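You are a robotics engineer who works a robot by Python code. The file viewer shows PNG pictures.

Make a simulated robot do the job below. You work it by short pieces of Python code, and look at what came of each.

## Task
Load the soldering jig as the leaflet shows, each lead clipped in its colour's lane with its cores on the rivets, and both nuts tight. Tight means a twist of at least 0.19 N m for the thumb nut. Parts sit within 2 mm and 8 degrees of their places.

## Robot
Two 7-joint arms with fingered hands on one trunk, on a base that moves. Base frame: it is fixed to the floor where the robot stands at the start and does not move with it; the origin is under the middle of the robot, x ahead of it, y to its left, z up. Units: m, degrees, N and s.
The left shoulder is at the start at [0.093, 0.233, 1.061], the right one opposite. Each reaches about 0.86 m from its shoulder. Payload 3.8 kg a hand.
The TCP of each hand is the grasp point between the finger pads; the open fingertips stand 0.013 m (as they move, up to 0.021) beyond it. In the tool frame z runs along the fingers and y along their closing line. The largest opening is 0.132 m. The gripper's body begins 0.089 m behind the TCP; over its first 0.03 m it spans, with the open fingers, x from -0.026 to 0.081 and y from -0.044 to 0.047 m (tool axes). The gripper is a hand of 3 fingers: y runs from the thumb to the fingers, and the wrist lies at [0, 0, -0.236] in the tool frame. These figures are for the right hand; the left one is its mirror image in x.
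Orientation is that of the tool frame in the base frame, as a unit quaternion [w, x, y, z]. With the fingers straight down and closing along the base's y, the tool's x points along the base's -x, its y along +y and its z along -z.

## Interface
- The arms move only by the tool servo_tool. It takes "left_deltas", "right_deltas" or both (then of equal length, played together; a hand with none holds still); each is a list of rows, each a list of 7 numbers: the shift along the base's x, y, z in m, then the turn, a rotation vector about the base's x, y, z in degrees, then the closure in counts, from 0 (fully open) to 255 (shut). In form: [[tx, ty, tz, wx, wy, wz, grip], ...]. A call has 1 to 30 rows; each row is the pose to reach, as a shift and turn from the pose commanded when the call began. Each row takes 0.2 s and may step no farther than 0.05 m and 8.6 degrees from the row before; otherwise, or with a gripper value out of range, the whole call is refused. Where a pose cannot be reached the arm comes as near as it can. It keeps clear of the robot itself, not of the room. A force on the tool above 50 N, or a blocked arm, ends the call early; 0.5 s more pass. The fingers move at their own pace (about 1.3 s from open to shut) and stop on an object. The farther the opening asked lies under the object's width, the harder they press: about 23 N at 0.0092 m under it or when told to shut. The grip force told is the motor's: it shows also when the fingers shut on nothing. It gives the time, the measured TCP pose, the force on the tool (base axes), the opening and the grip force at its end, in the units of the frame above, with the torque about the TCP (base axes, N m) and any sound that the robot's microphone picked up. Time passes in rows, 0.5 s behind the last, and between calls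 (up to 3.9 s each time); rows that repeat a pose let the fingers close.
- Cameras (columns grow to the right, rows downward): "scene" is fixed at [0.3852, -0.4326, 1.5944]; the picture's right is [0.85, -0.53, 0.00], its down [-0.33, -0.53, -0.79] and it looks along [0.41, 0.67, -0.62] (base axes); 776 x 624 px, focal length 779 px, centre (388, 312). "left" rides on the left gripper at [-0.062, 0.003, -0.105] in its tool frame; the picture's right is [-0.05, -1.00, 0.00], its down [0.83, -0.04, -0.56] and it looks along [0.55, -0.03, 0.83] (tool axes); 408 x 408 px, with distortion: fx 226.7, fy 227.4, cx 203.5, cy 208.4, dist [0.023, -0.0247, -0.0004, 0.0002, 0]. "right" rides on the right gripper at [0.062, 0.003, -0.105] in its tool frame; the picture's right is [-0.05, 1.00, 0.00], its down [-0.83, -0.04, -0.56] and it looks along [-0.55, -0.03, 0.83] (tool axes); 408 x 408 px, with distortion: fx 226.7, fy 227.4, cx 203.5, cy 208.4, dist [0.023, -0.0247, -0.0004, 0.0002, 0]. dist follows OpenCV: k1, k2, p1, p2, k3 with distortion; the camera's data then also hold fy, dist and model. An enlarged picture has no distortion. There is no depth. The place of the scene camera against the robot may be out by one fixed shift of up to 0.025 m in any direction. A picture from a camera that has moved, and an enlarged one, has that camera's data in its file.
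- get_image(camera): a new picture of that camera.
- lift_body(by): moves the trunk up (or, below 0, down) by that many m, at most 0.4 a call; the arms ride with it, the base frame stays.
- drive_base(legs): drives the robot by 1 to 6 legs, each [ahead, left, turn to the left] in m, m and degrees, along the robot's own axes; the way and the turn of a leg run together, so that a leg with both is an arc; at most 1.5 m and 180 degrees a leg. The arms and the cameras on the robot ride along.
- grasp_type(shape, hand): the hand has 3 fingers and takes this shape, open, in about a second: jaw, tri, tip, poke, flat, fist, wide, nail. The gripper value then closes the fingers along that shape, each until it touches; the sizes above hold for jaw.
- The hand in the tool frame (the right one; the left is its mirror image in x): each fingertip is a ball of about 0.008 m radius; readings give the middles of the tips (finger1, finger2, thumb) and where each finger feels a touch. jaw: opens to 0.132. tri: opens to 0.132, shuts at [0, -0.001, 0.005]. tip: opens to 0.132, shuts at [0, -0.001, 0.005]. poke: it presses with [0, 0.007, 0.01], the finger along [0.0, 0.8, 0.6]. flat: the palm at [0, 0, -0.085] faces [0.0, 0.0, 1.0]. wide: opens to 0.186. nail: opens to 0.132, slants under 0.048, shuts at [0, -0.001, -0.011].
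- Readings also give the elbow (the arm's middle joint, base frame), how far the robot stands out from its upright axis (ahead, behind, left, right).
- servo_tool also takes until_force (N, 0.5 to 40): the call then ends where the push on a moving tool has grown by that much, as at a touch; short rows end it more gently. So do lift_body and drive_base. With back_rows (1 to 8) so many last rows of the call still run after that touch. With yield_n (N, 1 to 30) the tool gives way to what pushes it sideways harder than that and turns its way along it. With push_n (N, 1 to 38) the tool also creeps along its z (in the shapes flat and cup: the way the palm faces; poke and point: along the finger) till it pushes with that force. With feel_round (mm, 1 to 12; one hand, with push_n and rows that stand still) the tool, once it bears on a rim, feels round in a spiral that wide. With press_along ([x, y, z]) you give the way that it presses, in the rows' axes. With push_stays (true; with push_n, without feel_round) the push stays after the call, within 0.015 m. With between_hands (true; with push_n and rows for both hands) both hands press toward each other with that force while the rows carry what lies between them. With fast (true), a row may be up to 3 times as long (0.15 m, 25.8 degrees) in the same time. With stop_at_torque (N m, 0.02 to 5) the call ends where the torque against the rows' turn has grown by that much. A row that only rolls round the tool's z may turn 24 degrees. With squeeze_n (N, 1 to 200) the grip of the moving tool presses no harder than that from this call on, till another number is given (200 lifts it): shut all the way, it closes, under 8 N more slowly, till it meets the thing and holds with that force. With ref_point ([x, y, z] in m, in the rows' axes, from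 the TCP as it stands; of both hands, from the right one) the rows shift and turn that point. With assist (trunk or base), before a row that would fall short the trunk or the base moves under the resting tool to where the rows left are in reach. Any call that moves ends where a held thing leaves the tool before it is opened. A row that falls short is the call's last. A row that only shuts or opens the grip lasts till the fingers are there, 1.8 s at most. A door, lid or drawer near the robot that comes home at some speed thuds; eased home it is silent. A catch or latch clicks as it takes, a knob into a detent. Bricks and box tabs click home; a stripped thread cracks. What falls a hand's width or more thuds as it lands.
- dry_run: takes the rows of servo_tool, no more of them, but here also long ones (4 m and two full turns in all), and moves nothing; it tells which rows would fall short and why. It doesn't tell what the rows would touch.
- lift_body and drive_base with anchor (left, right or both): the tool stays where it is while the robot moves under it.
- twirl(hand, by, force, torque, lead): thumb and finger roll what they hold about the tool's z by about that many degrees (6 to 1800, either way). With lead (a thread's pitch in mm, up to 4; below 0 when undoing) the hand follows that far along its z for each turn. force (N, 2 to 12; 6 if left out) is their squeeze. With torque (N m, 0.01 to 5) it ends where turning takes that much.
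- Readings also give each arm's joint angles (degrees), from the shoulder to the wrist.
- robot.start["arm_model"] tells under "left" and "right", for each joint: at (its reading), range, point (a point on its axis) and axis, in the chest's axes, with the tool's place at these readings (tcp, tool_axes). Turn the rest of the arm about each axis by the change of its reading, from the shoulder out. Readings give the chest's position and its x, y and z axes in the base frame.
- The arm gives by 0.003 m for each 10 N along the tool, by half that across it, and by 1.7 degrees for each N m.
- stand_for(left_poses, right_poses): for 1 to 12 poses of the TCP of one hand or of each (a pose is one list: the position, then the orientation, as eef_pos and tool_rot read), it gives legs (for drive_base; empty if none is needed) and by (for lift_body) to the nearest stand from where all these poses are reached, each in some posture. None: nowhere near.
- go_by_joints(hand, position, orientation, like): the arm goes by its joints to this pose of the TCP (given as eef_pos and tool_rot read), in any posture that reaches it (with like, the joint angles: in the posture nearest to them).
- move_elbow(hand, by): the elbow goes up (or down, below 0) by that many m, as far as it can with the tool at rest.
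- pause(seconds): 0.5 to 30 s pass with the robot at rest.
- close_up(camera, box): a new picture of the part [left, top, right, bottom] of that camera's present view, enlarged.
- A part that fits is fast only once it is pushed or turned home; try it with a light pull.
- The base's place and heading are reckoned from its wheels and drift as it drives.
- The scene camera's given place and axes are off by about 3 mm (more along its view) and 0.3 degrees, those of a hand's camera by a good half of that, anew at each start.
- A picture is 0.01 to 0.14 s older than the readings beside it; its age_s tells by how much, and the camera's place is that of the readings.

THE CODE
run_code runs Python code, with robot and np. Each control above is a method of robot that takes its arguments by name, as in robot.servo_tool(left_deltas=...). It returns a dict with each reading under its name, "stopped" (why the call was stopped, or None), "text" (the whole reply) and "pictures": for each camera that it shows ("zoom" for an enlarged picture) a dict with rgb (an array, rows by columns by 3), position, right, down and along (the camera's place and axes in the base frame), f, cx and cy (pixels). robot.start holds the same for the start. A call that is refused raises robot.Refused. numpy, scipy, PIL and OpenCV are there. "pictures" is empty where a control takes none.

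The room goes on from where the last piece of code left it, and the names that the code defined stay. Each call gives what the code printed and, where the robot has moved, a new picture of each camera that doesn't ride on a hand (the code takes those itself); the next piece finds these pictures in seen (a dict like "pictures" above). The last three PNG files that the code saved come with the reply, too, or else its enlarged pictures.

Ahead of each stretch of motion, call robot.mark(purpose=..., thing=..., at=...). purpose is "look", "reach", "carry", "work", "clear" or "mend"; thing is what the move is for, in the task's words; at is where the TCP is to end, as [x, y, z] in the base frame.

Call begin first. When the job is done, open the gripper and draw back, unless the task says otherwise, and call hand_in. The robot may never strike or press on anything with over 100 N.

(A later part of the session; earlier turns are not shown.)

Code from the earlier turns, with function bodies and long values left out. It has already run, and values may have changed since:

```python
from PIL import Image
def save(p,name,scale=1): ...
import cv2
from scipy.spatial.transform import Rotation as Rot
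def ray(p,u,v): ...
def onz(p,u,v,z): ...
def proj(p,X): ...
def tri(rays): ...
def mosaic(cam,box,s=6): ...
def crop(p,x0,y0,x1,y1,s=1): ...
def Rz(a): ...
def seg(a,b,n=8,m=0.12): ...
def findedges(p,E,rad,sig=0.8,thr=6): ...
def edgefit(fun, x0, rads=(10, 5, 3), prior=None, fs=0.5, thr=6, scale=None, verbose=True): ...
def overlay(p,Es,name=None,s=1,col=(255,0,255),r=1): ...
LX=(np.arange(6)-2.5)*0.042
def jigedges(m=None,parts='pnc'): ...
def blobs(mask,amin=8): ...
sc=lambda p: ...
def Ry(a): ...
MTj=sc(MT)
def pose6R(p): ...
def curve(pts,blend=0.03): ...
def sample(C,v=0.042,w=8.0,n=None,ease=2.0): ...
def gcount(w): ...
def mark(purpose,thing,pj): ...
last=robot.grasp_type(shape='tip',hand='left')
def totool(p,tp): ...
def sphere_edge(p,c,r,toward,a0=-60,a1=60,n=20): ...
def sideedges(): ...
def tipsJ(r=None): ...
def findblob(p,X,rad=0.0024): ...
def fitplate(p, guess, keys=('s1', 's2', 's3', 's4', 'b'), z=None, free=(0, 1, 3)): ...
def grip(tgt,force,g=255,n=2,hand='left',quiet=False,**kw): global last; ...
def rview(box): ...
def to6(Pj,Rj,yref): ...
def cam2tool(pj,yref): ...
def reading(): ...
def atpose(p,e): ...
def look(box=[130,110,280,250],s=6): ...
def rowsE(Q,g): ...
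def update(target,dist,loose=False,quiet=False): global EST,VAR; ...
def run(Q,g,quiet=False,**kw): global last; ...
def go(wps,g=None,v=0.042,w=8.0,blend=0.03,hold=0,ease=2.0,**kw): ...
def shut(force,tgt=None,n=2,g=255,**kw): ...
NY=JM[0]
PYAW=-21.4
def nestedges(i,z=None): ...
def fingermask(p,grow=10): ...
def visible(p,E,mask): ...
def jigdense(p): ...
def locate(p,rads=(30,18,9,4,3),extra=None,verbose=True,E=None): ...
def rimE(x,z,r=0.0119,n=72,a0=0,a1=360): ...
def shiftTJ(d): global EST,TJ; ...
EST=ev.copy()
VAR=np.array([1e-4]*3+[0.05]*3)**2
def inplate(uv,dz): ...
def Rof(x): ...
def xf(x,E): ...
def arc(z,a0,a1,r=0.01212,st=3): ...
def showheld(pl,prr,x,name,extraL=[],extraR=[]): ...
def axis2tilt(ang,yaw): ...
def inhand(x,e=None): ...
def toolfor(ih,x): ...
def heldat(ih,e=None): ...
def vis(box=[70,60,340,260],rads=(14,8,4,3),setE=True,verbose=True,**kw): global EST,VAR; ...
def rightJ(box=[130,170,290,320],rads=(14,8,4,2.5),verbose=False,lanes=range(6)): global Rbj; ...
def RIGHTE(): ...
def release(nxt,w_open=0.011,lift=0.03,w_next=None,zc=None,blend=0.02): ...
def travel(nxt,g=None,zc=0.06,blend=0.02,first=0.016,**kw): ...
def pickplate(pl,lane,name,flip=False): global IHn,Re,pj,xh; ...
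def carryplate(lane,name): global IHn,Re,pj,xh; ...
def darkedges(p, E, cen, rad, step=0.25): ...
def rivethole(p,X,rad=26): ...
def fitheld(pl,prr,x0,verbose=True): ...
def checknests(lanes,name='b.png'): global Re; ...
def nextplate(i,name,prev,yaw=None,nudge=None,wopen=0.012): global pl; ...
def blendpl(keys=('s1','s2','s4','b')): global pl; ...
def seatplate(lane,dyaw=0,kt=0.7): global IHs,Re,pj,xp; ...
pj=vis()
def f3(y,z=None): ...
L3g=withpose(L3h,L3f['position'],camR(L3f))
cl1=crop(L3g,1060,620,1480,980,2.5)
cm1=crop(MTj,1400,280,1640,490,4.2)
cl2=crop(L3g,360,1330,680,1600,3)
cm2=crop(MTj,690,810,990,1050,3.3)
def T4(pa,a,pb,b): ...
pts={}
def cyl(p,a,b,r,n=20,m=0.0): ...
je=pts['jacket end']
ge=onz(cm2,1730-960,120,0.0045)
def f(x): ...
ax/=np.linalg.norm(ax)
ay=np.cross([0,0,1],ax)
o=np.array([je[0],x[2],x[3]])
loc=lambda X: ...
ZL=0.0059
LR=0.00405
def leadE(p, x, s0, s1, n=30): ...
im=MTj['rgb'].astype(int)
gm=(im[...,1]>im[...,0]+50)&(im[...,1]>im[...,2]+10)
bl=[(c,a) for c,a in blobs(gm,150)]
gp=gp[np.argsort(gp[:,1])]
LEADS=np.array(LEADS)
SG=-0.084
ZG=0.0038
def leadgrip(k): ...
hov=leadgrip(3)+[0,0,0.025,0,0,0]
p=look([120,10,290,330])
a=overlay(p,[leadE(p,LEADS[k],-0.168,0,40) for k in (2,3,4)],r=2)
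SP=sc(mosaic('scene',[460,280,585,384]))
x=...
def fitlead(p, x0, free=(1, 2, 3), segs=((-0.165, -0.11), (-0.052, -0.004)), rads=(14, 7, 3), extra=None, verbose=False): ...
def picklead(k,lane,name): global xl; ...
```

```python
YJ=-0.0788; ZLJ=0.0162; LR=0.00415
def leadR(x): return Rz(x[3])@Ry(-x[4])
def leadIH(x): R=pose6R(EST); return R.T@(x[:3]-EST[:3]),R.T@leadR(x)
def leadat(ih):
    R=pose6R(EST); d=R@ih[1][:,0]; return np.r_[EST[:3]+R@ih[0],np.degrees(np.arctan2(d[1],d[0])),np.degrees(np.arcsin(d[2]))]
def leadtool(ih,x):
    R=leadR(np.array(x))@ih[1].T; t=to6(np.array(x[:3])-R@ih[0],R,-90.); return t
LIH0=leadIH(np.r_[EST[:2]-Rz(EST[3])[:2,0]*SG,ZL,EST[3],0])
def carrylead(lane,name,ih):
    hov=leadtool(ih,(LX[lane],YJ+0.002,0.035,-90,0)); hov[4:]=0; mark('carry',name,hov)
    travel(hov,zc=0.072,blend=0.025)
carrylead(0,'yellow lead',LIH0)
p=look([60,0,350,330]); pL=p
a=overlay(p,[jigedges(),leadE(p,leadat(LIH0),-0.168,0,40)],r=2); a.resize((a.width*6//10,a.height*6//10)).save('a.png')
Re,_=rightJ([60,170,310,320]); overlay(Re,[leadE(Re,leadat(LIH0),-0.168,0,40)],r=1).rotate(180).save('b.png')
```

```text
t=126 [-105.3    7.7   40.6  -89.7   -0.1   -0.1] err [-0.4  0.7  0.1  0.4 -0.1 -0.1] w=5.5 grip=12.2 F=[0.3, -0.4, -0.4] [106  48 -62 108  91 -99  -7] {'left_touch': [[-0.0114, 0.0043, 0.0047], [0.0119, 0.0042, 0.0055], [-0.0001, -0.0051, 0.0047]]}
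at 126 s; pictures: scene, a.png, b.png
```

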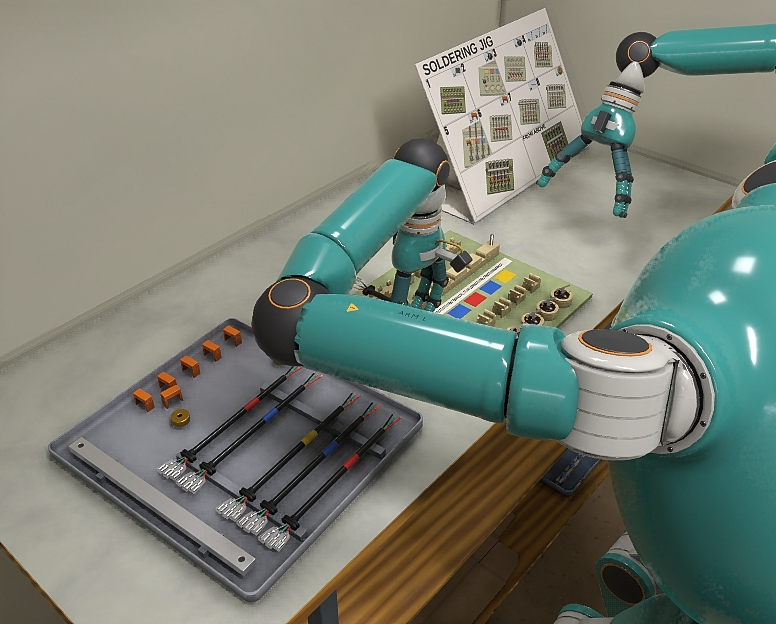

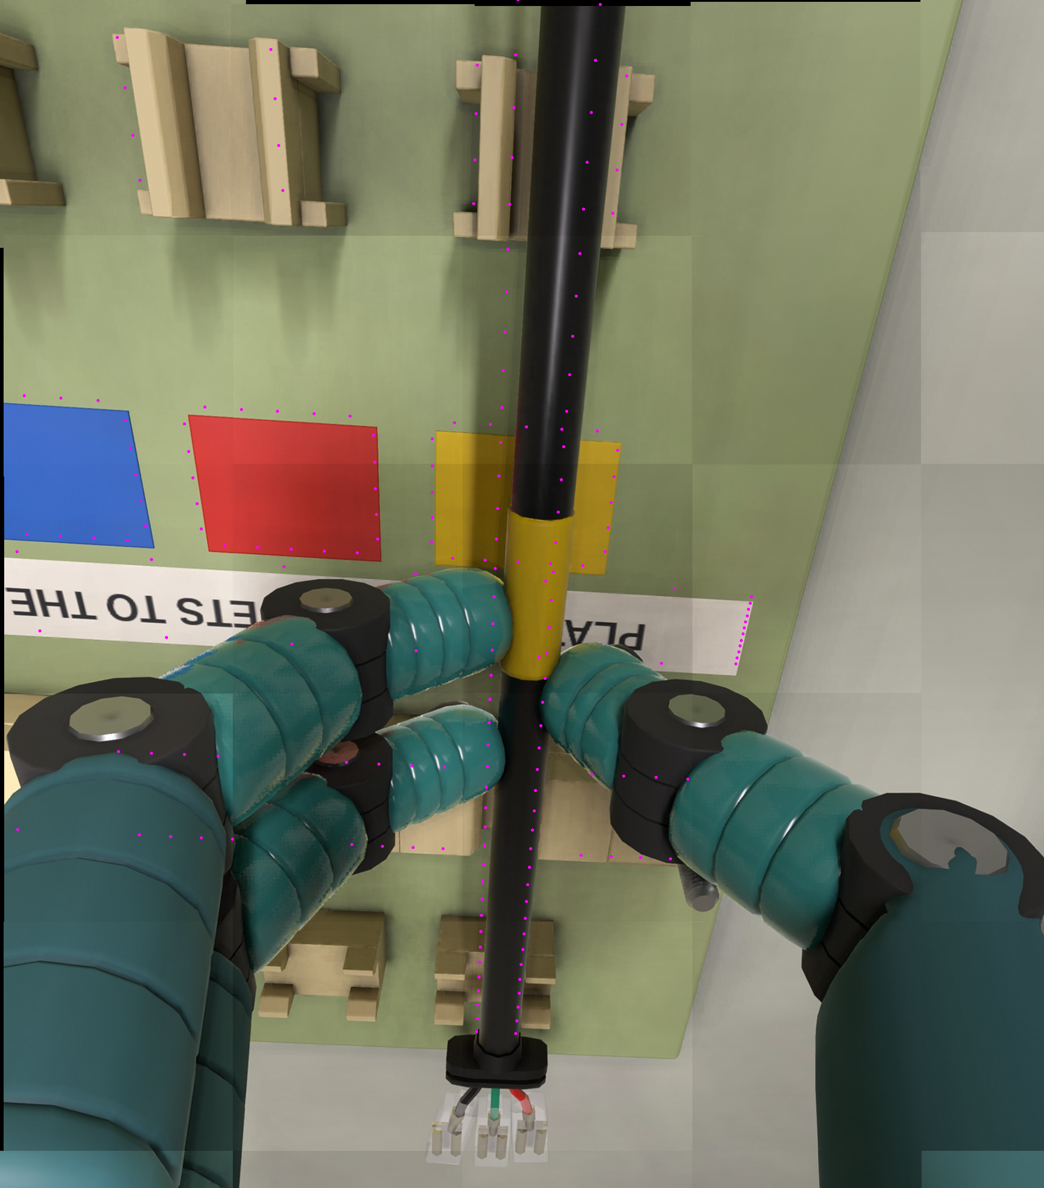

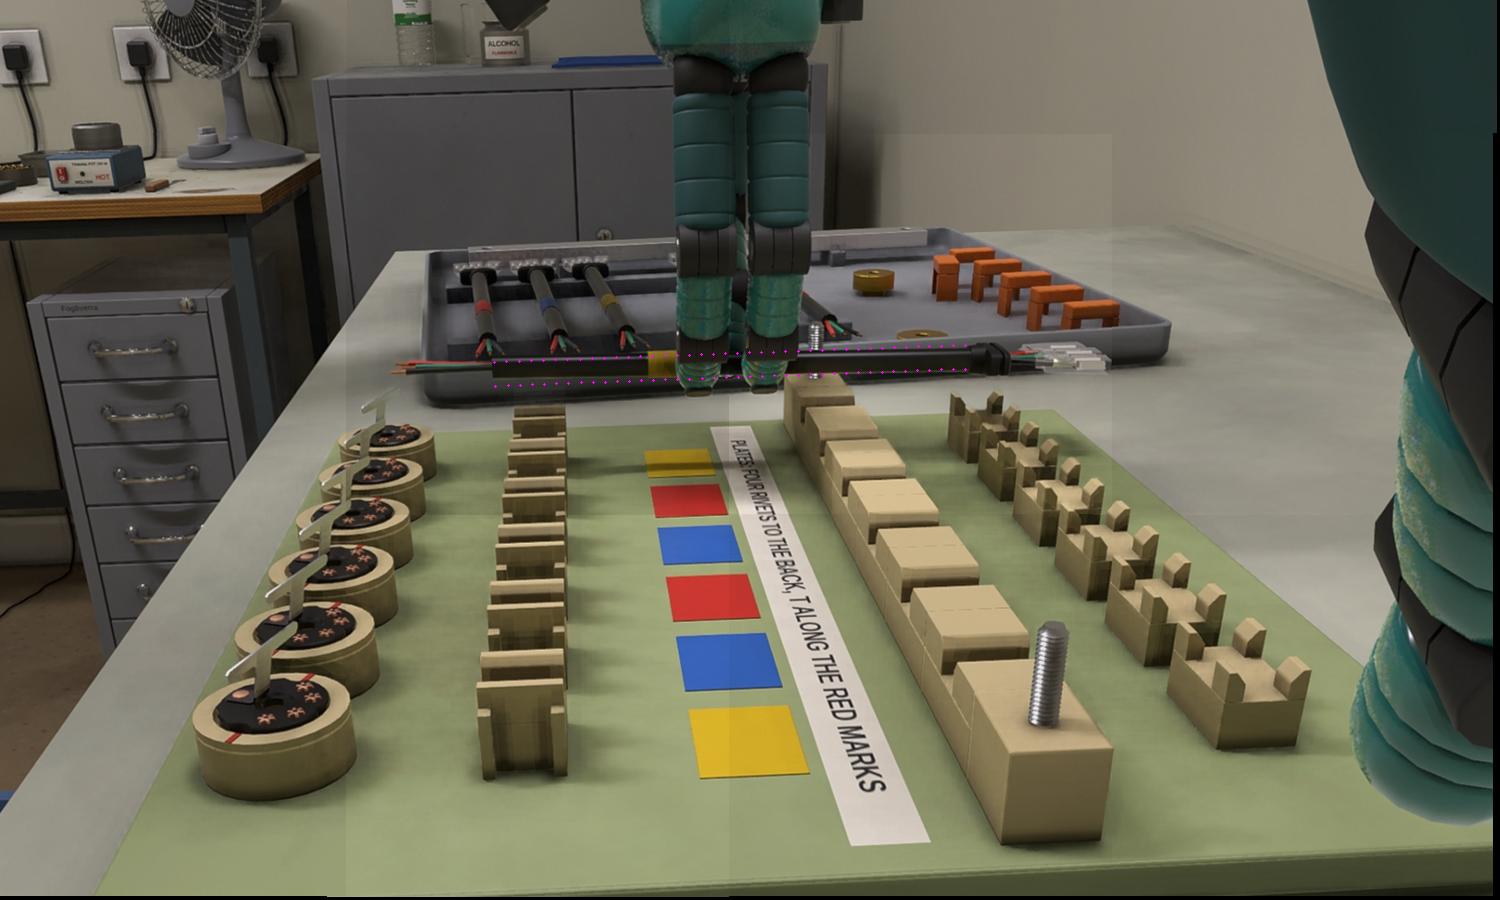

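```python
def leaddir(x): return leadR(x)[:,0]
def ringE(p,x,s,r,a0=-55,a1=55,n=12):
    R=leadR(x); c=x[:3]+s*R[:,0]; v=np.array(p['position'])-c; v-=R[:,0]*(v@R[:,0]); v/=np.linalg.norm(v); w=np.cross(R[:,0],v)
    a=np.radians(np.linspace(a0,a1,n))[:,None]; return np.c_[c+r*(np.cos(a)*v+np.sin(a)*w),-np.sin(a)*v+np.cos(a)*w]
def leadmask(p,x,wpx=75):
    m=np.zeros(p['rgb'].shape[:2],np.uint8); d=leaddir(x)
    for s in np.arange(-0.21,0.0,0.004):
        X=x[:3]+s*d; zc=(X-p['position'])@p['along']; uv=proj(p,X)
        if zc>0.02 and np.abs(uv).max()<5000: cv2.circle(m,(int(uv[0]),int(uv[1])),int((0.0075 if s>-0.17 else 0.016)*p['f']/zc),1,-1)
    return m>0
def holderE():
    E=[]
    for x in LX:
        E+=[seg((x-0.0138,0.091,0.0),(x-0.0138,0.091,0.018),6),seg((x+0.0138,0.091,0.0),(x+0.0138,0.091,0.018),6)]
        for s in (-1,1): E.append(seg((x+s*0.0068,0.1088,0.018),(x+s*0.0138,0.1088,0.018),4))
    return np.vstack(E)
BAND=[-0.0794,-0.055]
def measlead(ih,lane,show=True,placed=()):
    global EST,VAR,pj,Re
    x0=leadat(ih); p=look([60,0,350,330]); m=leadmask(p,x0)
    for l in placed: m|=leadmask(p,np.array([LX[l],YJ,ZLJ,-90,0]))
    E=np.vstack([jigdense(p),holderE()]); E=E[E[:,1]>-0.09]
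    pj=locate(p,(24,14,8,4,3),extra=m,E=E); ev=cam2tool(pj,-90.); print('vision diff',np.round((ev-EST)*[1000,1000,1000,1,1,1],2)); EST=ev; VAR=np.array([1e-4]*3+[0.05]*3)**2
    Re,_=rightJ([60,170,310,320]); x=leadat(ih)
    x=fitlead(pj,x,free=(1,3),segs=((-0.165,-0.11),(-0.052,-0.012)),rads=(55,30,12))
    return x
def fitboth(x):
    def dk(p,E,x,rad):
        return findedges(p,E,rad)
    ex=lambda x:[(Re,np.vstack([leadE(Re,x,-0.165,-0.118,25),leadE(Re,x,-0.05,-0.003,25)]))]
    x=fitlead(pj,x,free=(1,2,3,4),segs=((-0.165,-0.11),(-0.052,-0.012)),rads=(12,7,4,3),extra=ex,verbose=True)
    ex2=lambda x:[(Re,np.vstack([ringE(Re,x,0,LR),ringE(Re,x,BAND[1],LR)])),(pj,np.vstack([ringE(pj,x,b,LR+0.0002) for b in BAND]))]
    for pp in (0,1):
        y=edgefit(lambda y:[ex2(np.r_[x[:3]+y[0]*leaddir(x),x[3:]])[pp]],[0.0],(16 if pp else 8,6,3),verbose=False); print('along',['right','left'][pp],np.round(y*1000,2))
        if pp==0: yr=y[0]
    return np.r_[x[:3]+yr*leaddir(x),x[3:]],y[0]-yr
def showlead(x,name='a.png'):
    a=overlay(pj,[jigedges(),holderE(),leadE(pj,x,-0.168,0,40)]+[ringE(pj,x,b,LR) for b in BAND],r=2).crop((560,0,1180,1980)); a=a.resize((a.width//2,a.height//2)).rotate(90,expand=True)
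    uv=proj(Re,np.array([x[:3]+0.04*leaddir(x),x[:3]-0.225*leaddir(x)])); y0=int(uv[:,1].min())-110; x0=max(0,int(uv[:,0].min())); c=crop(Re,x0,max(0,y0),int(uv[:,0].max()),int(uv[:,1].max())+60,1500/abs(uv[0,0]-uv[1,0]))
    b=overlay(c,[leadE(c,x,-0.168,0,30),ringE(c,x,0,LR),ringE(c,x,-0.1749,0.0055),ringE(c,x,-0.1829,0.0055)],r=1).rotate(180)
    im=Image.new('RGB',(max(a.width,b.width),a.height+b.height)); im.paste(a,(0,0)); im.paste(b,(0,a.height)); im.save(name)
xl=measlead(LIH0,0); xl,dd=fitboth(xl); print(np.round((xl-[LX[0],YJ,0,-90,0])*[1000,1000,1000,1,1],2)); showlead(xl)
```

```text
edges 193 inliers 169 med 0.15
vision diff [ 0.3  -1.08  0.16  0.11 -0.74 -0.23]
edges 204 inliers 177 med 0.32
along right [-0.45]
along left [-0.56]
[-1.81  1.84 37.92 -0.19  1.53]
at 126 s; pictures: a.png
```

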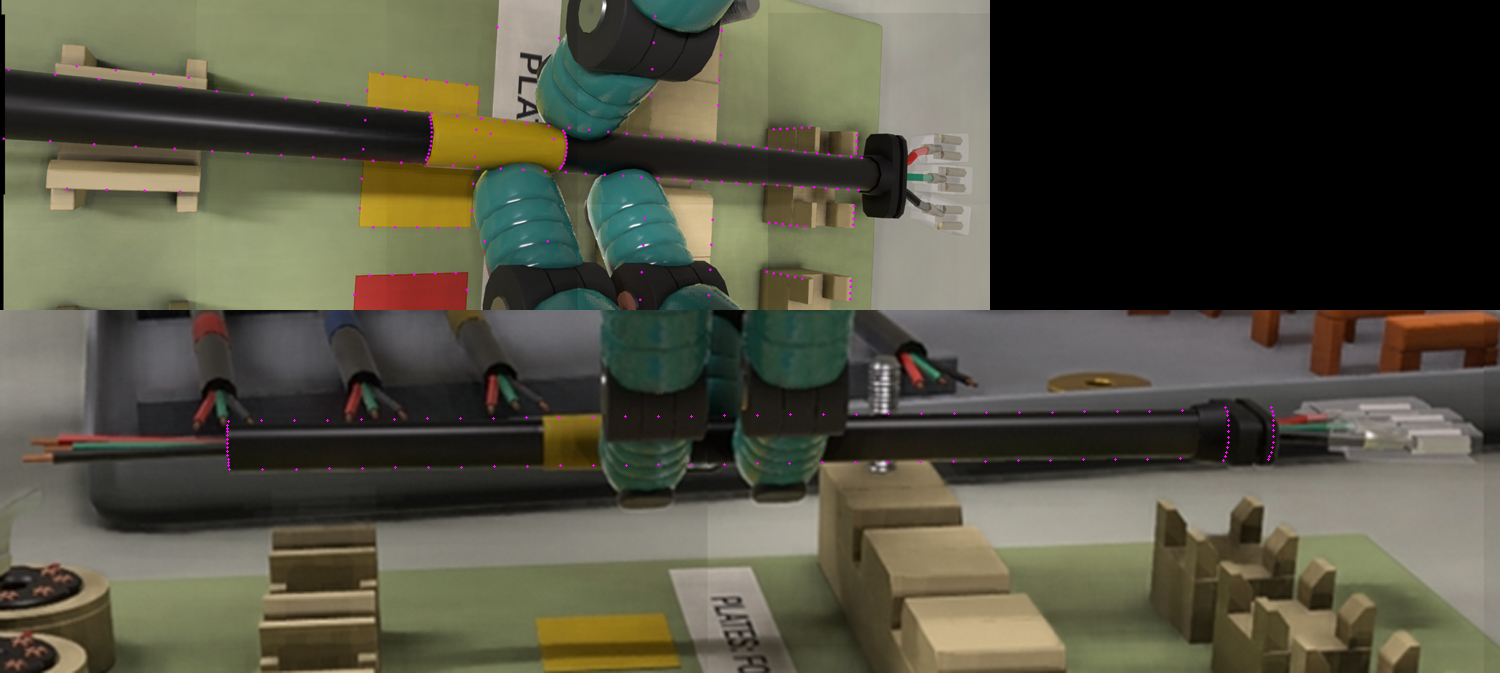

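```python
def seatlead(lane,xl,placed=()):
    global LIH
    LIH=leadIH(xl); T=lambda dy,z: leadtool(LIH,(LX[lane],YJ+dy,z,-90,0))
    go([T(0.0015,0.029),T(0.0015,0.0245),T(0,0.0215),T(0,ZLJ-0.0002)],v=0.003,w=1.5,blend=0.001,hold=2)
    x=measlead(LIH,lane,placed=placed); x,dd=fitboth(x); print(np.round((x-[LX[lane],YJ,0,-90,0])*[1000,1000,1000,1,1],2),last['left_moment']); showlead(x); return x
xs=seatlead(0,xl)
```

```text
t=128 [-103.5    4.8   21.2  -89.5    0.9   -0.2] err [-0.3  0.8  0.6 -0.3  0.7  0.4] w=5.5 grip=11.8 F=[-0.5, 0.4, 1.6] [104  48 -63 110  87 -97  -6] {'left_mean force': [-0.02, -0.01, 1.96], 'left_touch': [[-0.0117, 0.0041, 0.0047], [0.0125, 0.0039, 0.0057], [-0.0002, -0.0044, 0.0047]]}
edges 170 inliers 128 med 0.21
vision diff [ 0.09 -0.37 -0.08 -0.09 -0.09  0.08]
edges 193 inliers 153 med 0.32
along right [-0.14]
along left [-0.24]
[-0.26 -0.08 16.37 -0.16  0.17] [-0.02, 0.01, 0.01]
at 128 s; pictures: scene, a.png
```

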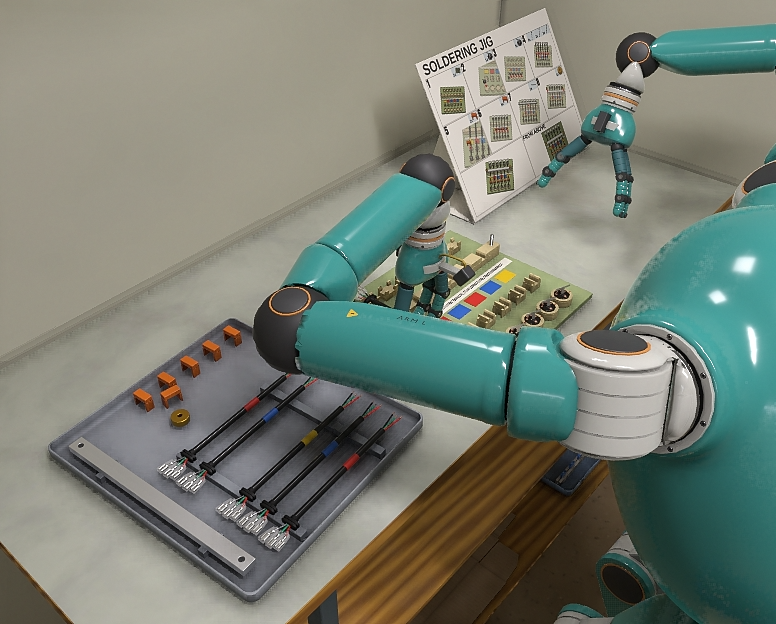

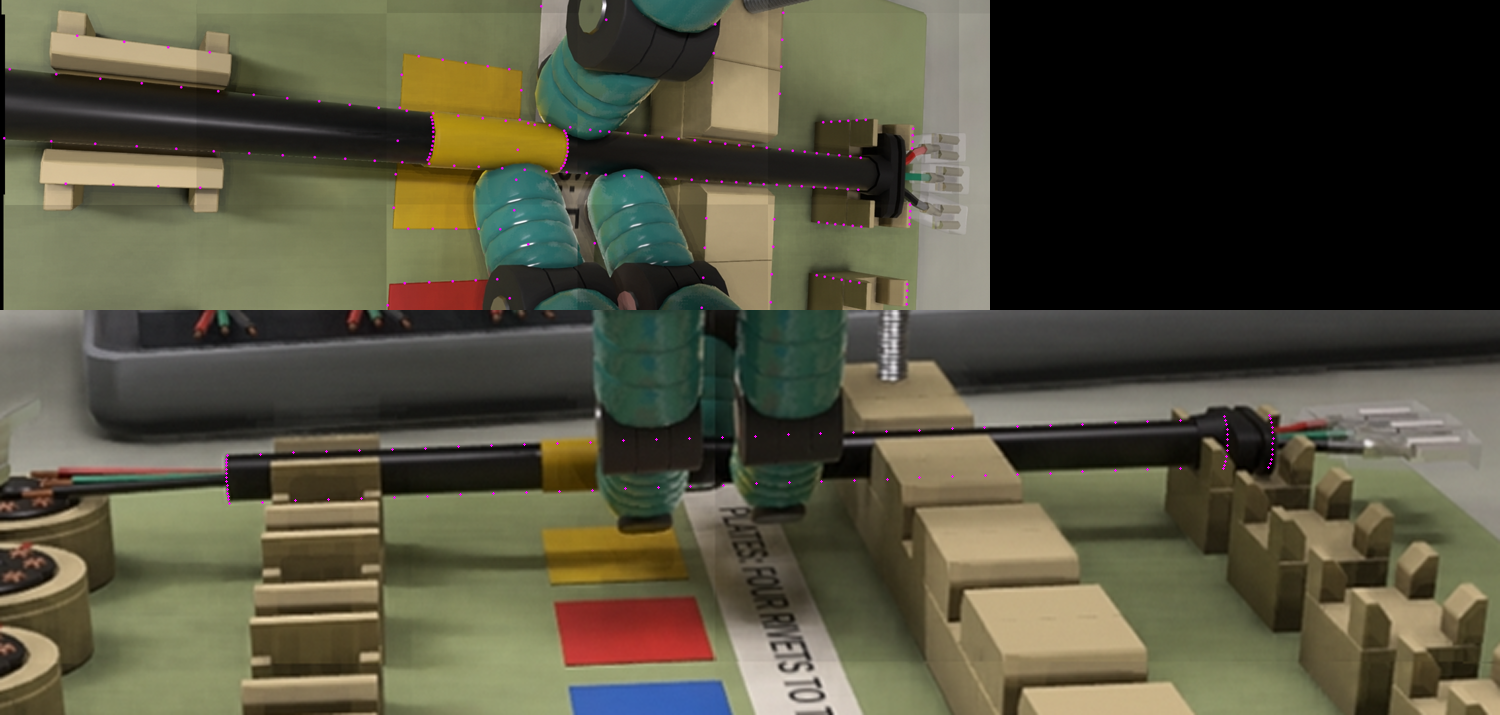

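```python
PLACED=[0]
def fetchlead(k,lane,name,prev):
    global xl,LIH0
    mark('clear',prev,EST+[0,0,0.03,0,0,0]); run([EST],gcount(0.015),quiet=True)
    tgt=leadgrip(k)+[0,0,0.0003,0,0,0]; mark('reach',name,tgt)
    e=EST.copy(); Q=sample(curve([e,e+[0,0,0.02,0,0,0],np.r_[e[:2],0.066,e[3],0,0],np.r_[tgt[:2],0.066,tgt[3:]],tgt+[0,0,0.022,0,0,0]],0.022))
    Q=np.vstack([Q[:-1],[tgt+[0,0,h,0,0,0] for h in (0.022,0.012,0.005,0.001,0)]]); run(Q,gcount(0.015))
    p=look([150,10,260,300]); x=fitlead(p,LEADS[k],free=(1,3),rads=(24,12,6,3)); off=(x[:3]+SG*leaddir(x)-EST[:3])@pose6R(EST); print('lead in hand frame',np.round(off*1000,1),round(x[3]-EST[3],2))
    if abs(off[1]+0.0005)>0.0012 or abs(off[2]-ZG)>0.0009:
        t=EST.copy(); t[:3]+=pose6R(EST)@[0,off[1]+0.0005,off[2]-ZG]; shut(12,t)
    else: shut(12)
    tz=[t[2] for t in last.get('left_touch',[]) if t is not None]
    if last['left_grasp_force']<10 or len(tz)<3 or np.mean(tz)>0.0062:
        print('doubtful grip'); save(look([150,140,260,240]),'a.png'); return False
    ih=(np.r_[LIH[0][:2],LIH[0][2]*0.5+0.5*ZG],LIH[1]); ih=(0.5*(ih[0]+np.array([LIH0[0][0],LIH0[0][1]-0.001,ZG])),Rot.from_matrix([LIH[1],LIH0[1]]).mean().as_matrix())
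    hov=leadtool(ih,(LX[lane],YJ+0.002,0.036,-90,0)); mark('carry',name,hov); travel(hov,zc=0.072,blend=0.025)
    xl=measlead(ih,lane,placed=PLACED); xl,dd=fitboth(xl); print(np.round((xl-[LX[lane],YJ,0,-90,0])*[1000,1000,1000,1,1],2)); showlead(xl); return True
fetchlead(5,1,'red lead','yellow lead')
```

```text
t=134 [-390.6   72.5   10.     5.     0.2    0.5] err [-0.3  1.  -0.   0.1  0.2  0.6] w=15.1 grip=0.0 F=[-0.3, -0.7, -0.2] [ 89  82 -58  99  92 -90  44] {}
lead in hand frame [-0.2 -1.   4.1] -0.17
t=135 [-390.8   72.5   10.1    5.     0.2    0.5] err [-0.3  0.   0.2  0.   0.   0.1] w=5.7 grip=12.0 F=[0.8, 0.1, -0.3] [ 89  82 -58  99  92 -90  44] {'left_mean force': [0.39, 0.14, 0.26], 'left_touch': [[-0.0107, 0.0039, 0.0037], [0.0122, 0.0036, 0.0044], [0.0004, -0.0047, 0.0038]]}
t=138 [-61.8   7.6  40.1 -89.9   0.6  -0. ] err [-0.1  0.7 -0.4 -0.3  0.2  0.1] w=5.7 grip=12.3 F=[0.3, 0.7, -0.1] [111  42 -66 104  90 -96  -4] {'left_touch': [[-0.0117, 0.0043, 0.0047], [0.0116, 0.0041, 0.0036], [0.0001, -0.0041, 0.0036]]}
edges 229 inliers 202 med 0.16
vision diff [ 0.92 -1.55 -0.12  0.19 -0.28 -0.17]
edges 207 inliers 132 med 0.68
along right [0.2]
along left [-0.28]
[ 0.15  0.87 36.02 -0.46  0.54]
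at 138 s; pictures: scene, a.png
```

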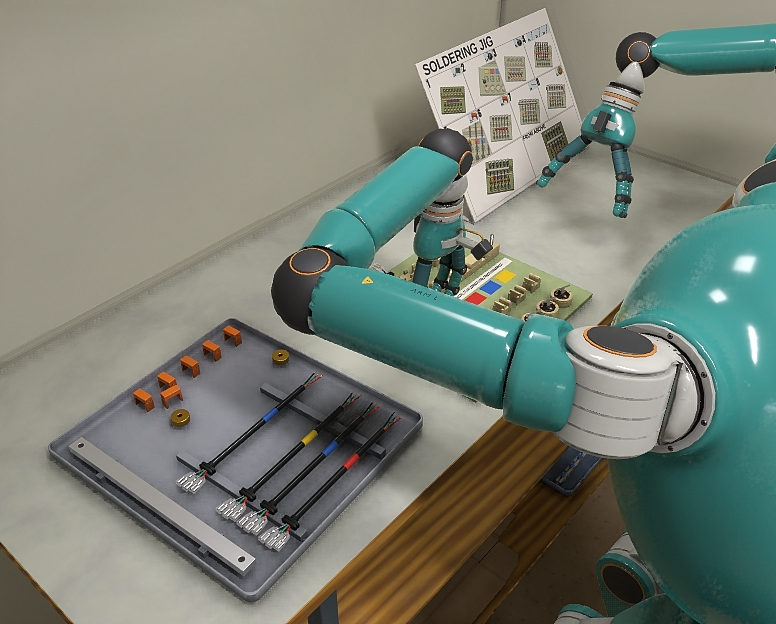

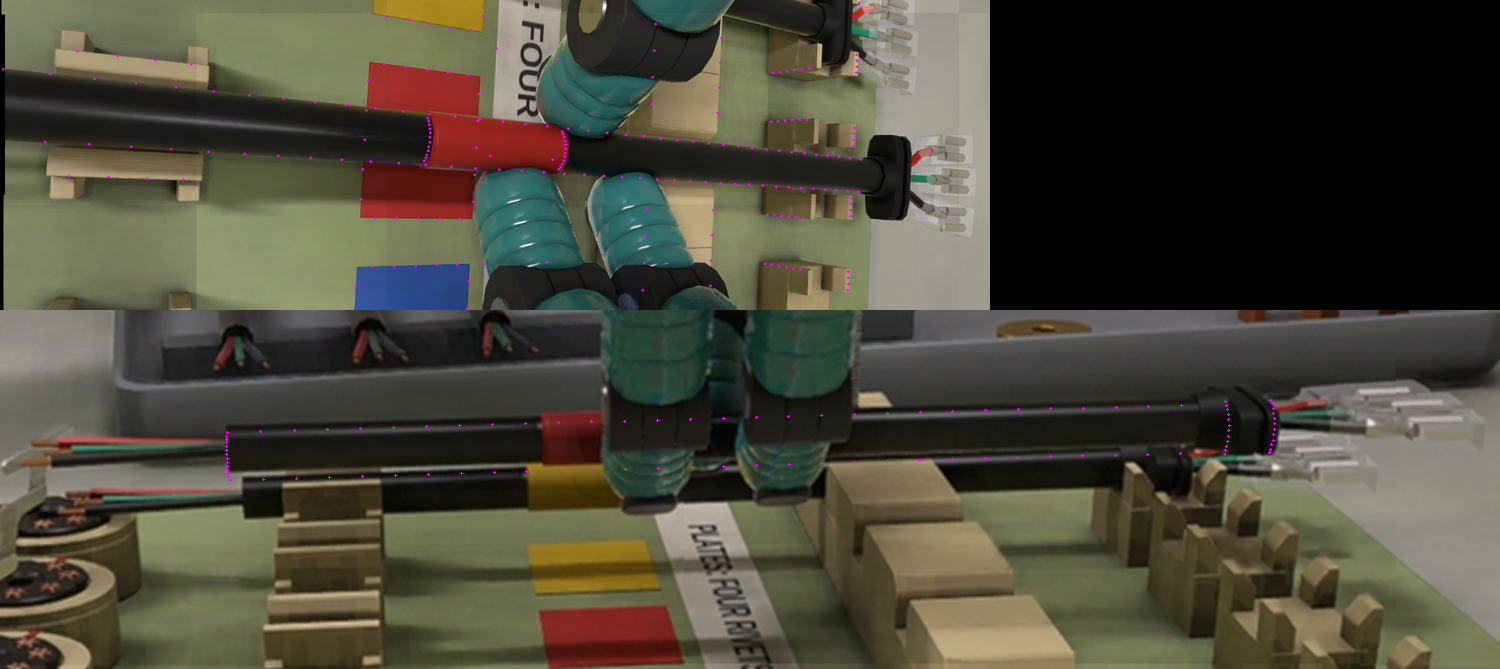

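```python
def topE(p,x,a,b,n):
    E=leadE(p,x,a,b,n); return E[:n] if E[0,2]>E[n,2] else E[n:]
def fitboth(x):
    ex=lambda x:[(Re,np.vstack([topE(Re,x,-0.165,-0.118,30),topE(Re,x,-0.05,-0.003,30)]))]
    x=fitlead(pj,x,free=(1,2,3,4),segs=((-0.165,-0.11),(-0.052,-0.012)),rads=(9,6,4,3),extra=ex,verbose=True)
    ex2=lambda x:[(Re,np.vstack([ringE(Re,x,0,LR),ringE(Re,x,BAND[1],LR)])),(pj,np.vstack([ringE(pj,x,b,LR+0.0002) for b in BAND]))]
    ys=[edgefit(lambda y:[ex2(np.r_[x[:3]+y[0]*leaddir(x),x[3:]])[pp]],[0.0],(16 if pp else 8,6,3),verbose=False)[0] for pp in (0,1)]
    print('along right/left',np.round(np.array(ys)*1000,2))
    return np.r_[x[:3]+ys[0]*leaddir(x),x[3:]],ys[1]-ys[0]
xl,dd=fitboth(xl); print(np.round((xl-[LX[1],YJ,0,-90,0])*[1000,1000,1000,1,1],2))
if abs(dd)<0.0004: xs=seatlead(1,xl,PLACED)
else: showlead(xl)
```

```text
edges 169 inliers 125 med 0.35
along right/left [ 0.   -0.49]
[ 0.15  0.87 36.   -0.44  0.56]
at 138 s; pictures: a.png
```

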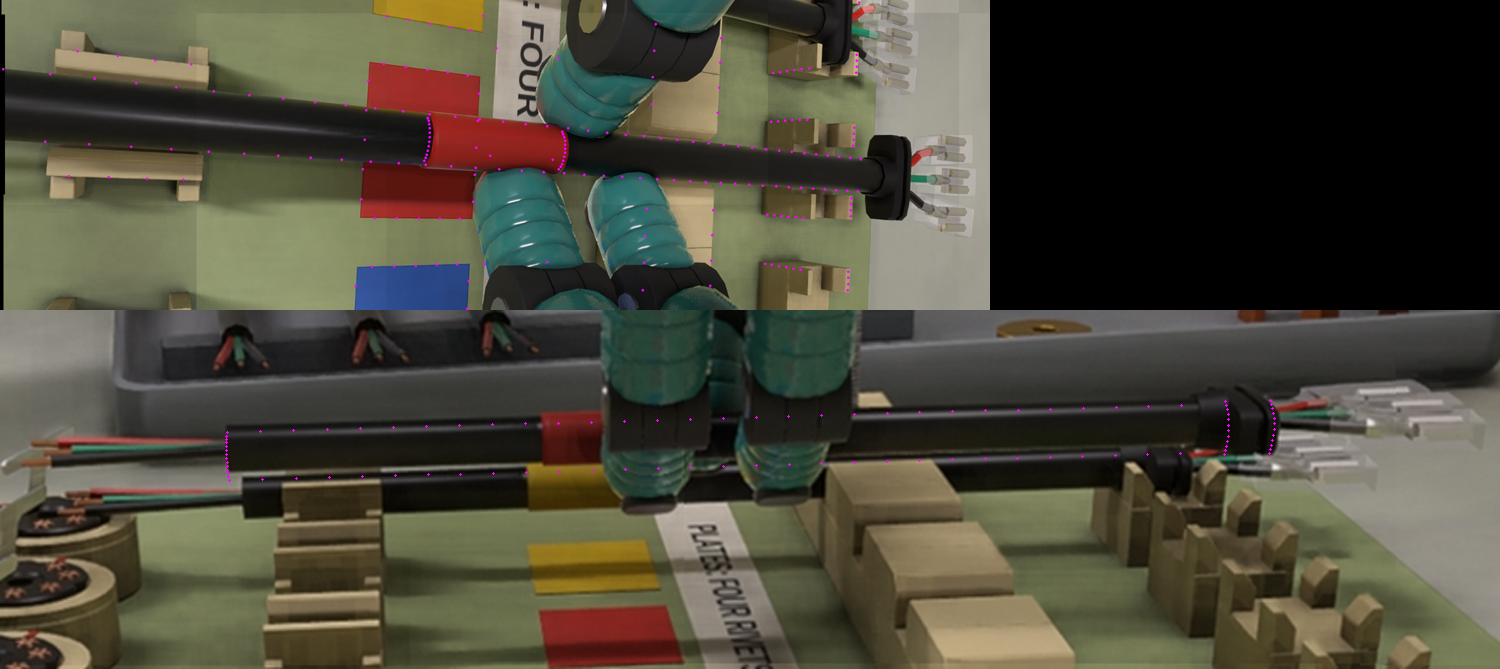

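```python
GH=0.0052
def gromE(x):
    R=leadR(x); P=lambda s,l,z: x[:3]+R@np.array([s,l,z])
    return np.vstack([seg(P(-0.1829,sg*0.0035,GH),P(-0.1829,sg*0.0075,GH),6) for sg in (-1,1)]+[seg(P(-0.1749,sg*0.0055,-GH),P(-0.1749,sg*0.008,-GH),4) for sg in (-1,1)])
def fitboth(x,verbose=True):
    def ex(x): return [(Re,np.vstack([ringE(Re,x,0,LR,-35,35),ringE(Re,x,BAND[1],LR,-35,35)])),(pj,np.vstack([ringE(pj,x,b,LR+0.0002,-45,45) for b in BAND]+[gromE(x)]))]
    x=fitlead(pj,x,free=(0,1,2,3,4),segs=((-0.165,-0.11),(-0.052,-0.012)),rads=(14,8,4,3),extra=ex,verbose=verbose)
    return x,0
def showlead(x,name='a.png'):
    a=overlay(pj,[jigedges(),holderE(),leadE(pj,x,-0.168,0,40),gromE(x)]+[ringE(pj,x,b,LR) for b in BAND],r=2).crop((560,0,1180,1980)); a=a.resize((a.width*6//10,a.height*6//10)).rotate(90,expand=True)
    uv=proj(Re,np.array([x[:3]+0.04*leaddir(x),x[:3]-0.225*leaddir(x)])); y0=int(uv[:,1].min())-70; x0=max(0,int(uv[:,0].min())); c=crop(Re,x0,max(0,y0),int(uv[:,0].max()),int(uv[:,1].max())+40,1300/abs(uv[0,0]-uv[1,0]))
    b=overlay(c,[leadE(c,x,-0.168,0,30),ringE(c,x,0,LR),ringE(c,x,-0.1749,0.0055),ringE(c,x,-0.1829,0.0055)],r=1).rotate(180)
    im=Image.new('RGB',(max(a.width,b.width),a.height+b.height)); im.paste(a,(0,0)); im.paste(b,(0,a.height)); im.save(name)
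xl,dd=fitboth(xl); print(np.round((xl-[LX[1],YJ,0,-90,0])*[1000,1000,1000,1,1],2)); showlead(xl)
```

```text
edges 174 inliers 146 med 0.46
[ 0.32  0.83 38.02 -0.38  1.26]
at 138 s; pictures: a.png
```

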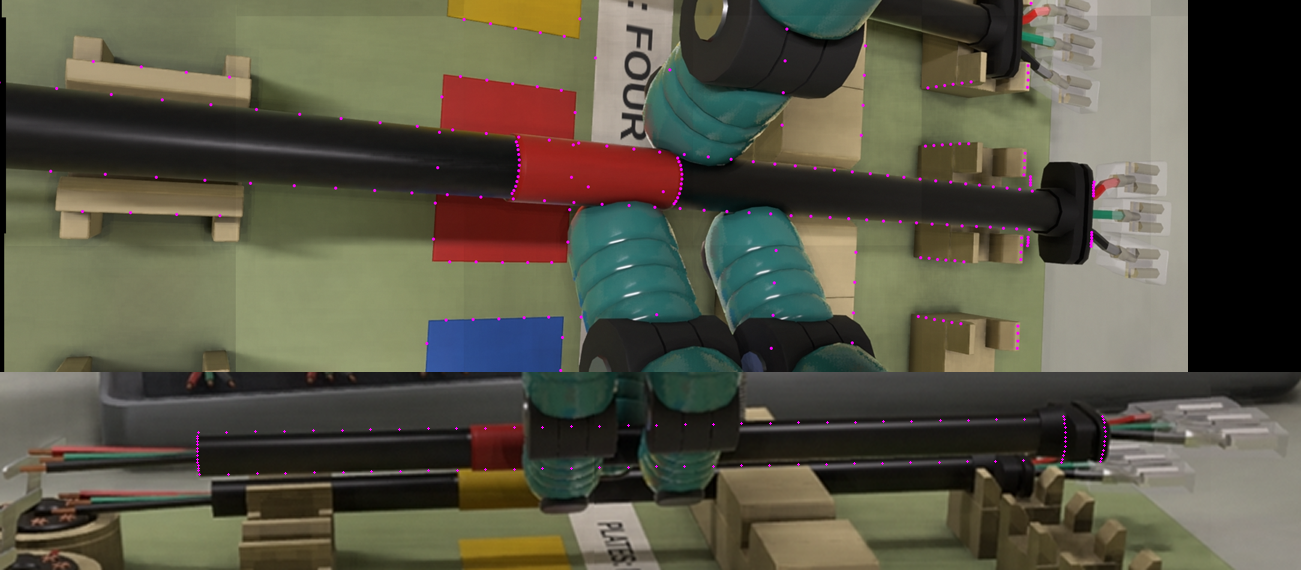

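```python
YJ=-0.0790; GH=0.0050
def gromE(x):
    R=leadR(x); P=lambda s,l,z: x[:3]+R@np.array([s,l,z])
    return np.vstack([seg(P(-0.1828,sg*0.0035,GH),P(-0.1828,sg*0.0075,GH),6) for sg in (-1,1)]+[seg(P(-0.1759,sg*0.0055,-GH),P(-0.1759,sg*0.008,-GH),4) for sg in (-1,1)])
xl,dd=fitboth(xl); print(np.round((xl-[LX[1],YJ,0,-90,0])*[1000,1000,1000,1,1],2))
xs=seatlead(1,xl,PLACED)
```

```text
edges 173 inliers 145 med 0.46
[ 0.31  1.04 37.86 -0.39  1.13]
t=141 [-61.9   5.2  19.9 -89.3   1.4  -0.2] err [-0.6  1.7  0.3  0.   0.1  0.1] w=5.7 grip=12.1 F=[-0.8, 0.6, 0.7] [109  42 -68 105  88 -95  -3] {'left_mean force': [-0.15, 0.34, 0.28], 'left_touch': [[-0.011, 0.0041, 0.0042], [0.013, 0.0035, 0.0045], [-0.0001, -0.005, 0.0043]]}
edges 201 inliers 167 med 0.21
vision diff [ 0.01 -0.63  0.06  0.21 -0.4  -0.1 ]
edges 156 inliers 125 med 0.37
[ 0.13 -0.36 17.03  0.16  0.58] [-0.04, 0.03, 0.02]
at 141 s; pictures: scene, a.png
```

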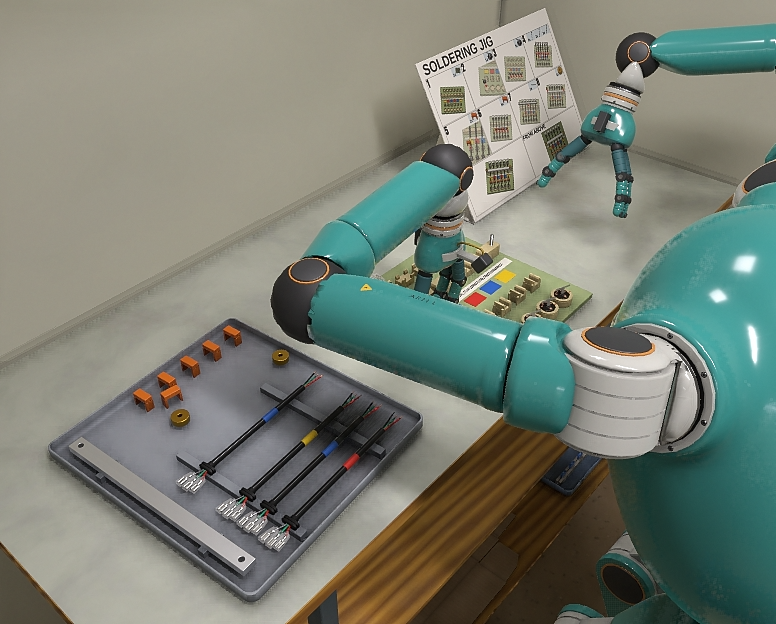

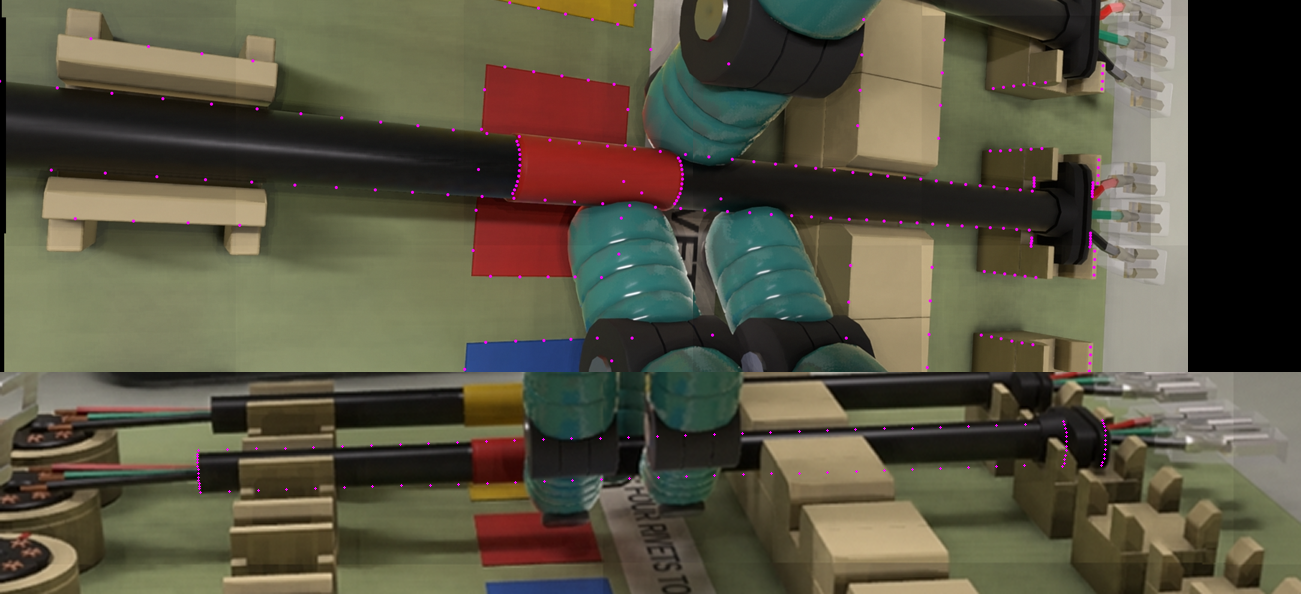

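```python
PLACED=[0,1]; fetchlead(4,2,'blue lead','red lead')
```

```text
t=146 [-389.    38.2   10.7    4.8   -0.3    0.4] err [-1.8  0.5  0.8 -0.2 -0.3  0.5] w=14.8 grip=0.1 F=[0.2, -0.5, -0.8] [ 92  88 -64 107  95 -86  47] {}
lead in hand frame [-1.5 -0.9  4.8] 0.03
t=148 [-388.4   37.8    9.9    4.7   -0.3    0.4] err [ 1.2 -0.1  0.5 -0.  -0.   0. ] w=6.3 grip=11.5 F=[0.5, 0.0, 0.1] [ 92  88 -64 108  95 -86  47] {'left_mean force': [-0.03, 0.16, 0.13], 'left_touch': [[-0.011, 0.0039, 0.0027], [0.012, 0.0044, 0.0034], [-0.0004, -0.0052, 0.0025]]}
t=151 [-19.    7.6  39.2 -89.5   0.8  -0. ] err [ 1.1  0.7 -1.4  0.1  0.  -0. ] w=6.5 grip=11.8 F=[-0.6, 0.3, 0.1] [113  35 -67  98  90 -97  -2] {'left_touch': [[-0.0115, 0.0043, 0.0034], [0.0119, 0.0037, 0.0035], [0.0005, -0.004, 0.0021]]}
edges 217 inliers 184 med 0.21
vision diff [ 0.19 -1.11  0.17  0.16 -0.5  -0.15]
edges 166 inliers 141 med 0.39
[ 1.8   1.26 39.59  0.36  1.34]
at 151 s; pictures: scene, a.png
```

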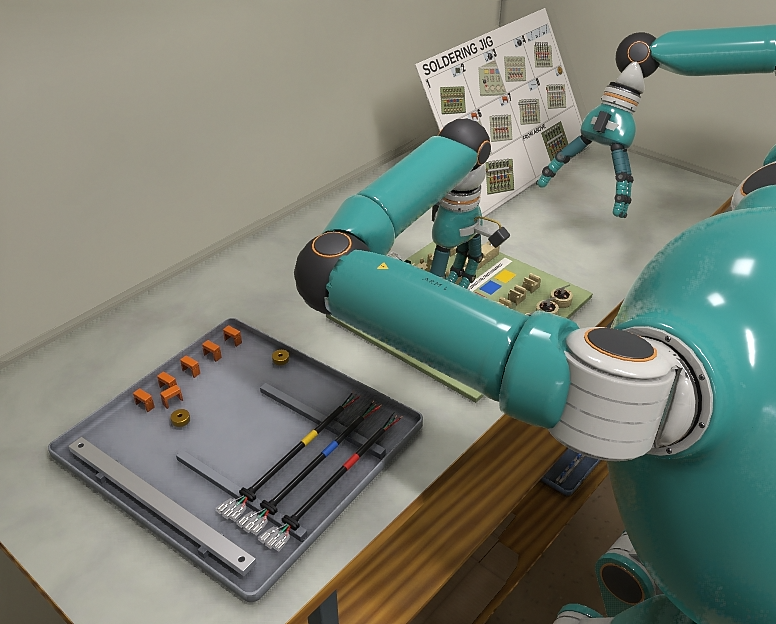

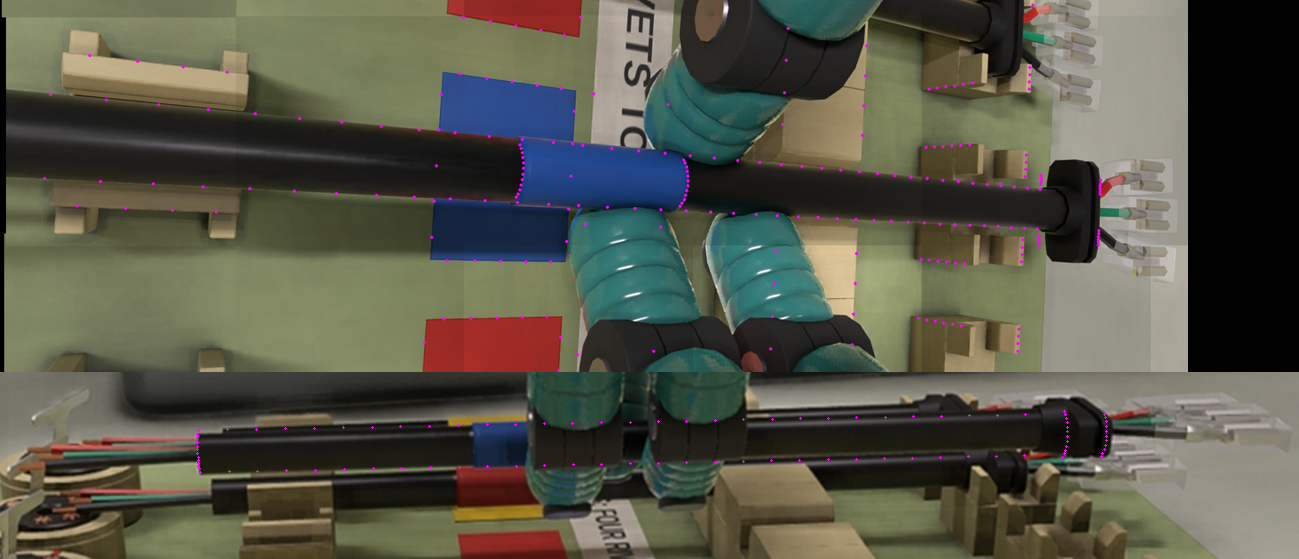

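```python
ZLJ=0.0160
xs=seatlead(2,xl,PLACED)
```

```text
t=154 [-20.1   5.3  17.7 -89.8   1.8  -0.2] err [-0.2  1.   0.8 -0.2  0.5  0.1] w=6.5 grip=11.6 F=[-1.0, -0.3, 0.2] [111  35 -69 100  86 -94  -2] {'left_mean force': [-0.14, 0.01, -0.07], 'left_touch': [[-0.0116, 0.0032, 0.0025], [0.0121, 0.0038, 0.0033], [0.0004, -0.0044, 0.003]]}
edges 182 inliers 146 med 0.31
vision diff [-0.2  -0.33  0.39 -0.01  0.01 -0.17]
edges 181 inliers 131 med 0.51
[-0.36 -0.08 17.07 -0.09  0.55] [0.01, -0.02, -0.01]
at 154 s; pictures: scene, a.png
```

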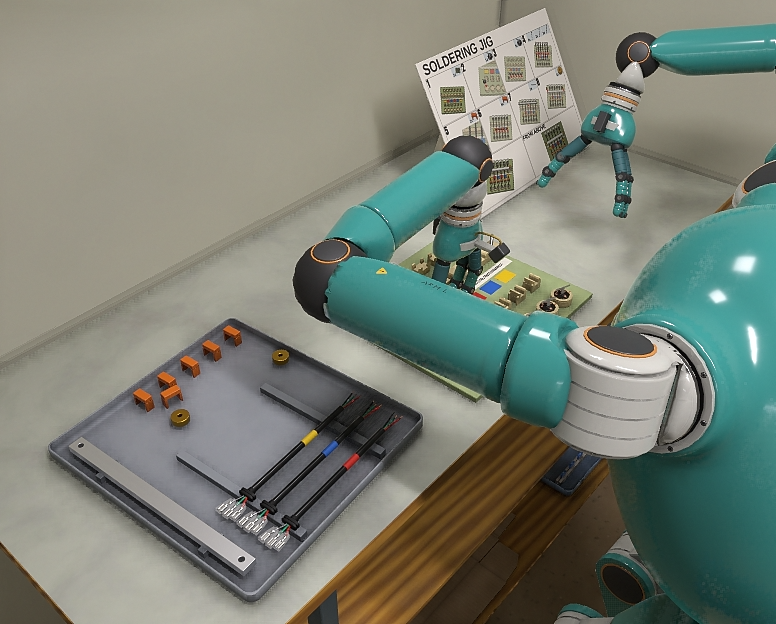

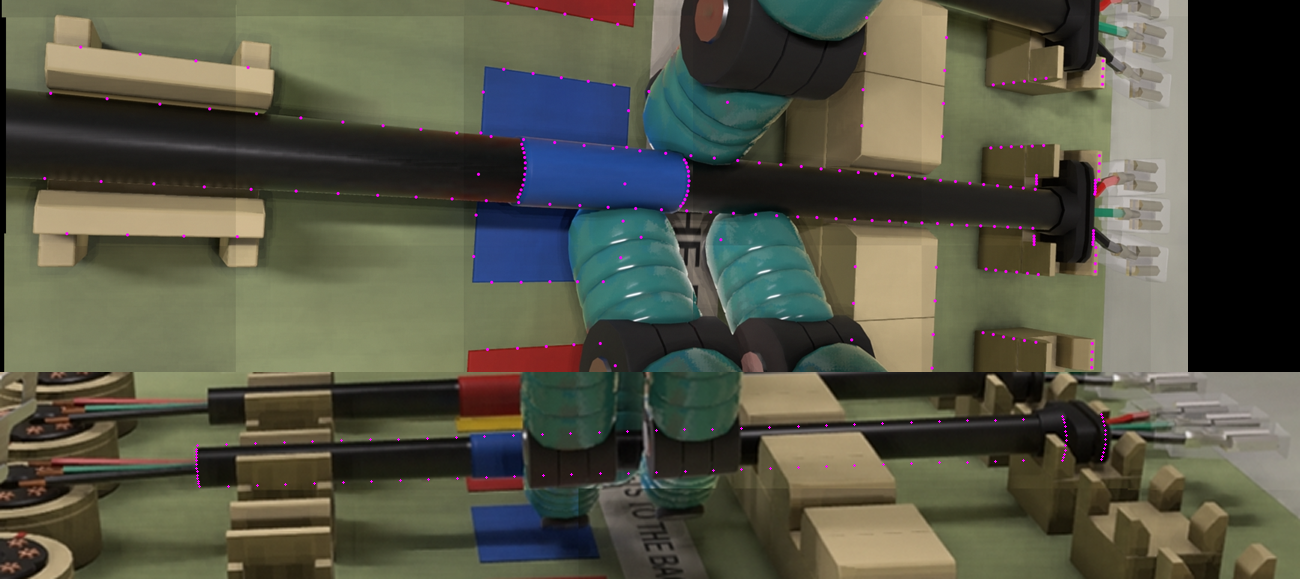

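```python
cw=crop(MTj,1500,900,2100,1500,1.5)
g=leadgrip(0); Rg=Rz(g[3])
overlay(cw,[np.array([g[:3]*[1,1,0]+[0,0,0.0068]+Rg@[s,-d,0] for s in (-0.02,0,0.02)]) for d in (0.02,0.025,0.03,0.035)],'a.png',r=2)
print(robot.dry_run(left_deltas=rowsE(sample(curve([EST,EST+[0,0,0.05,0,0,0],g+[0,0,0.056,0,0,0],g])),0))['text'].split('\n')[0])
```

```text
every row is in reach
at 154 s; pictures: scene, a.png
```

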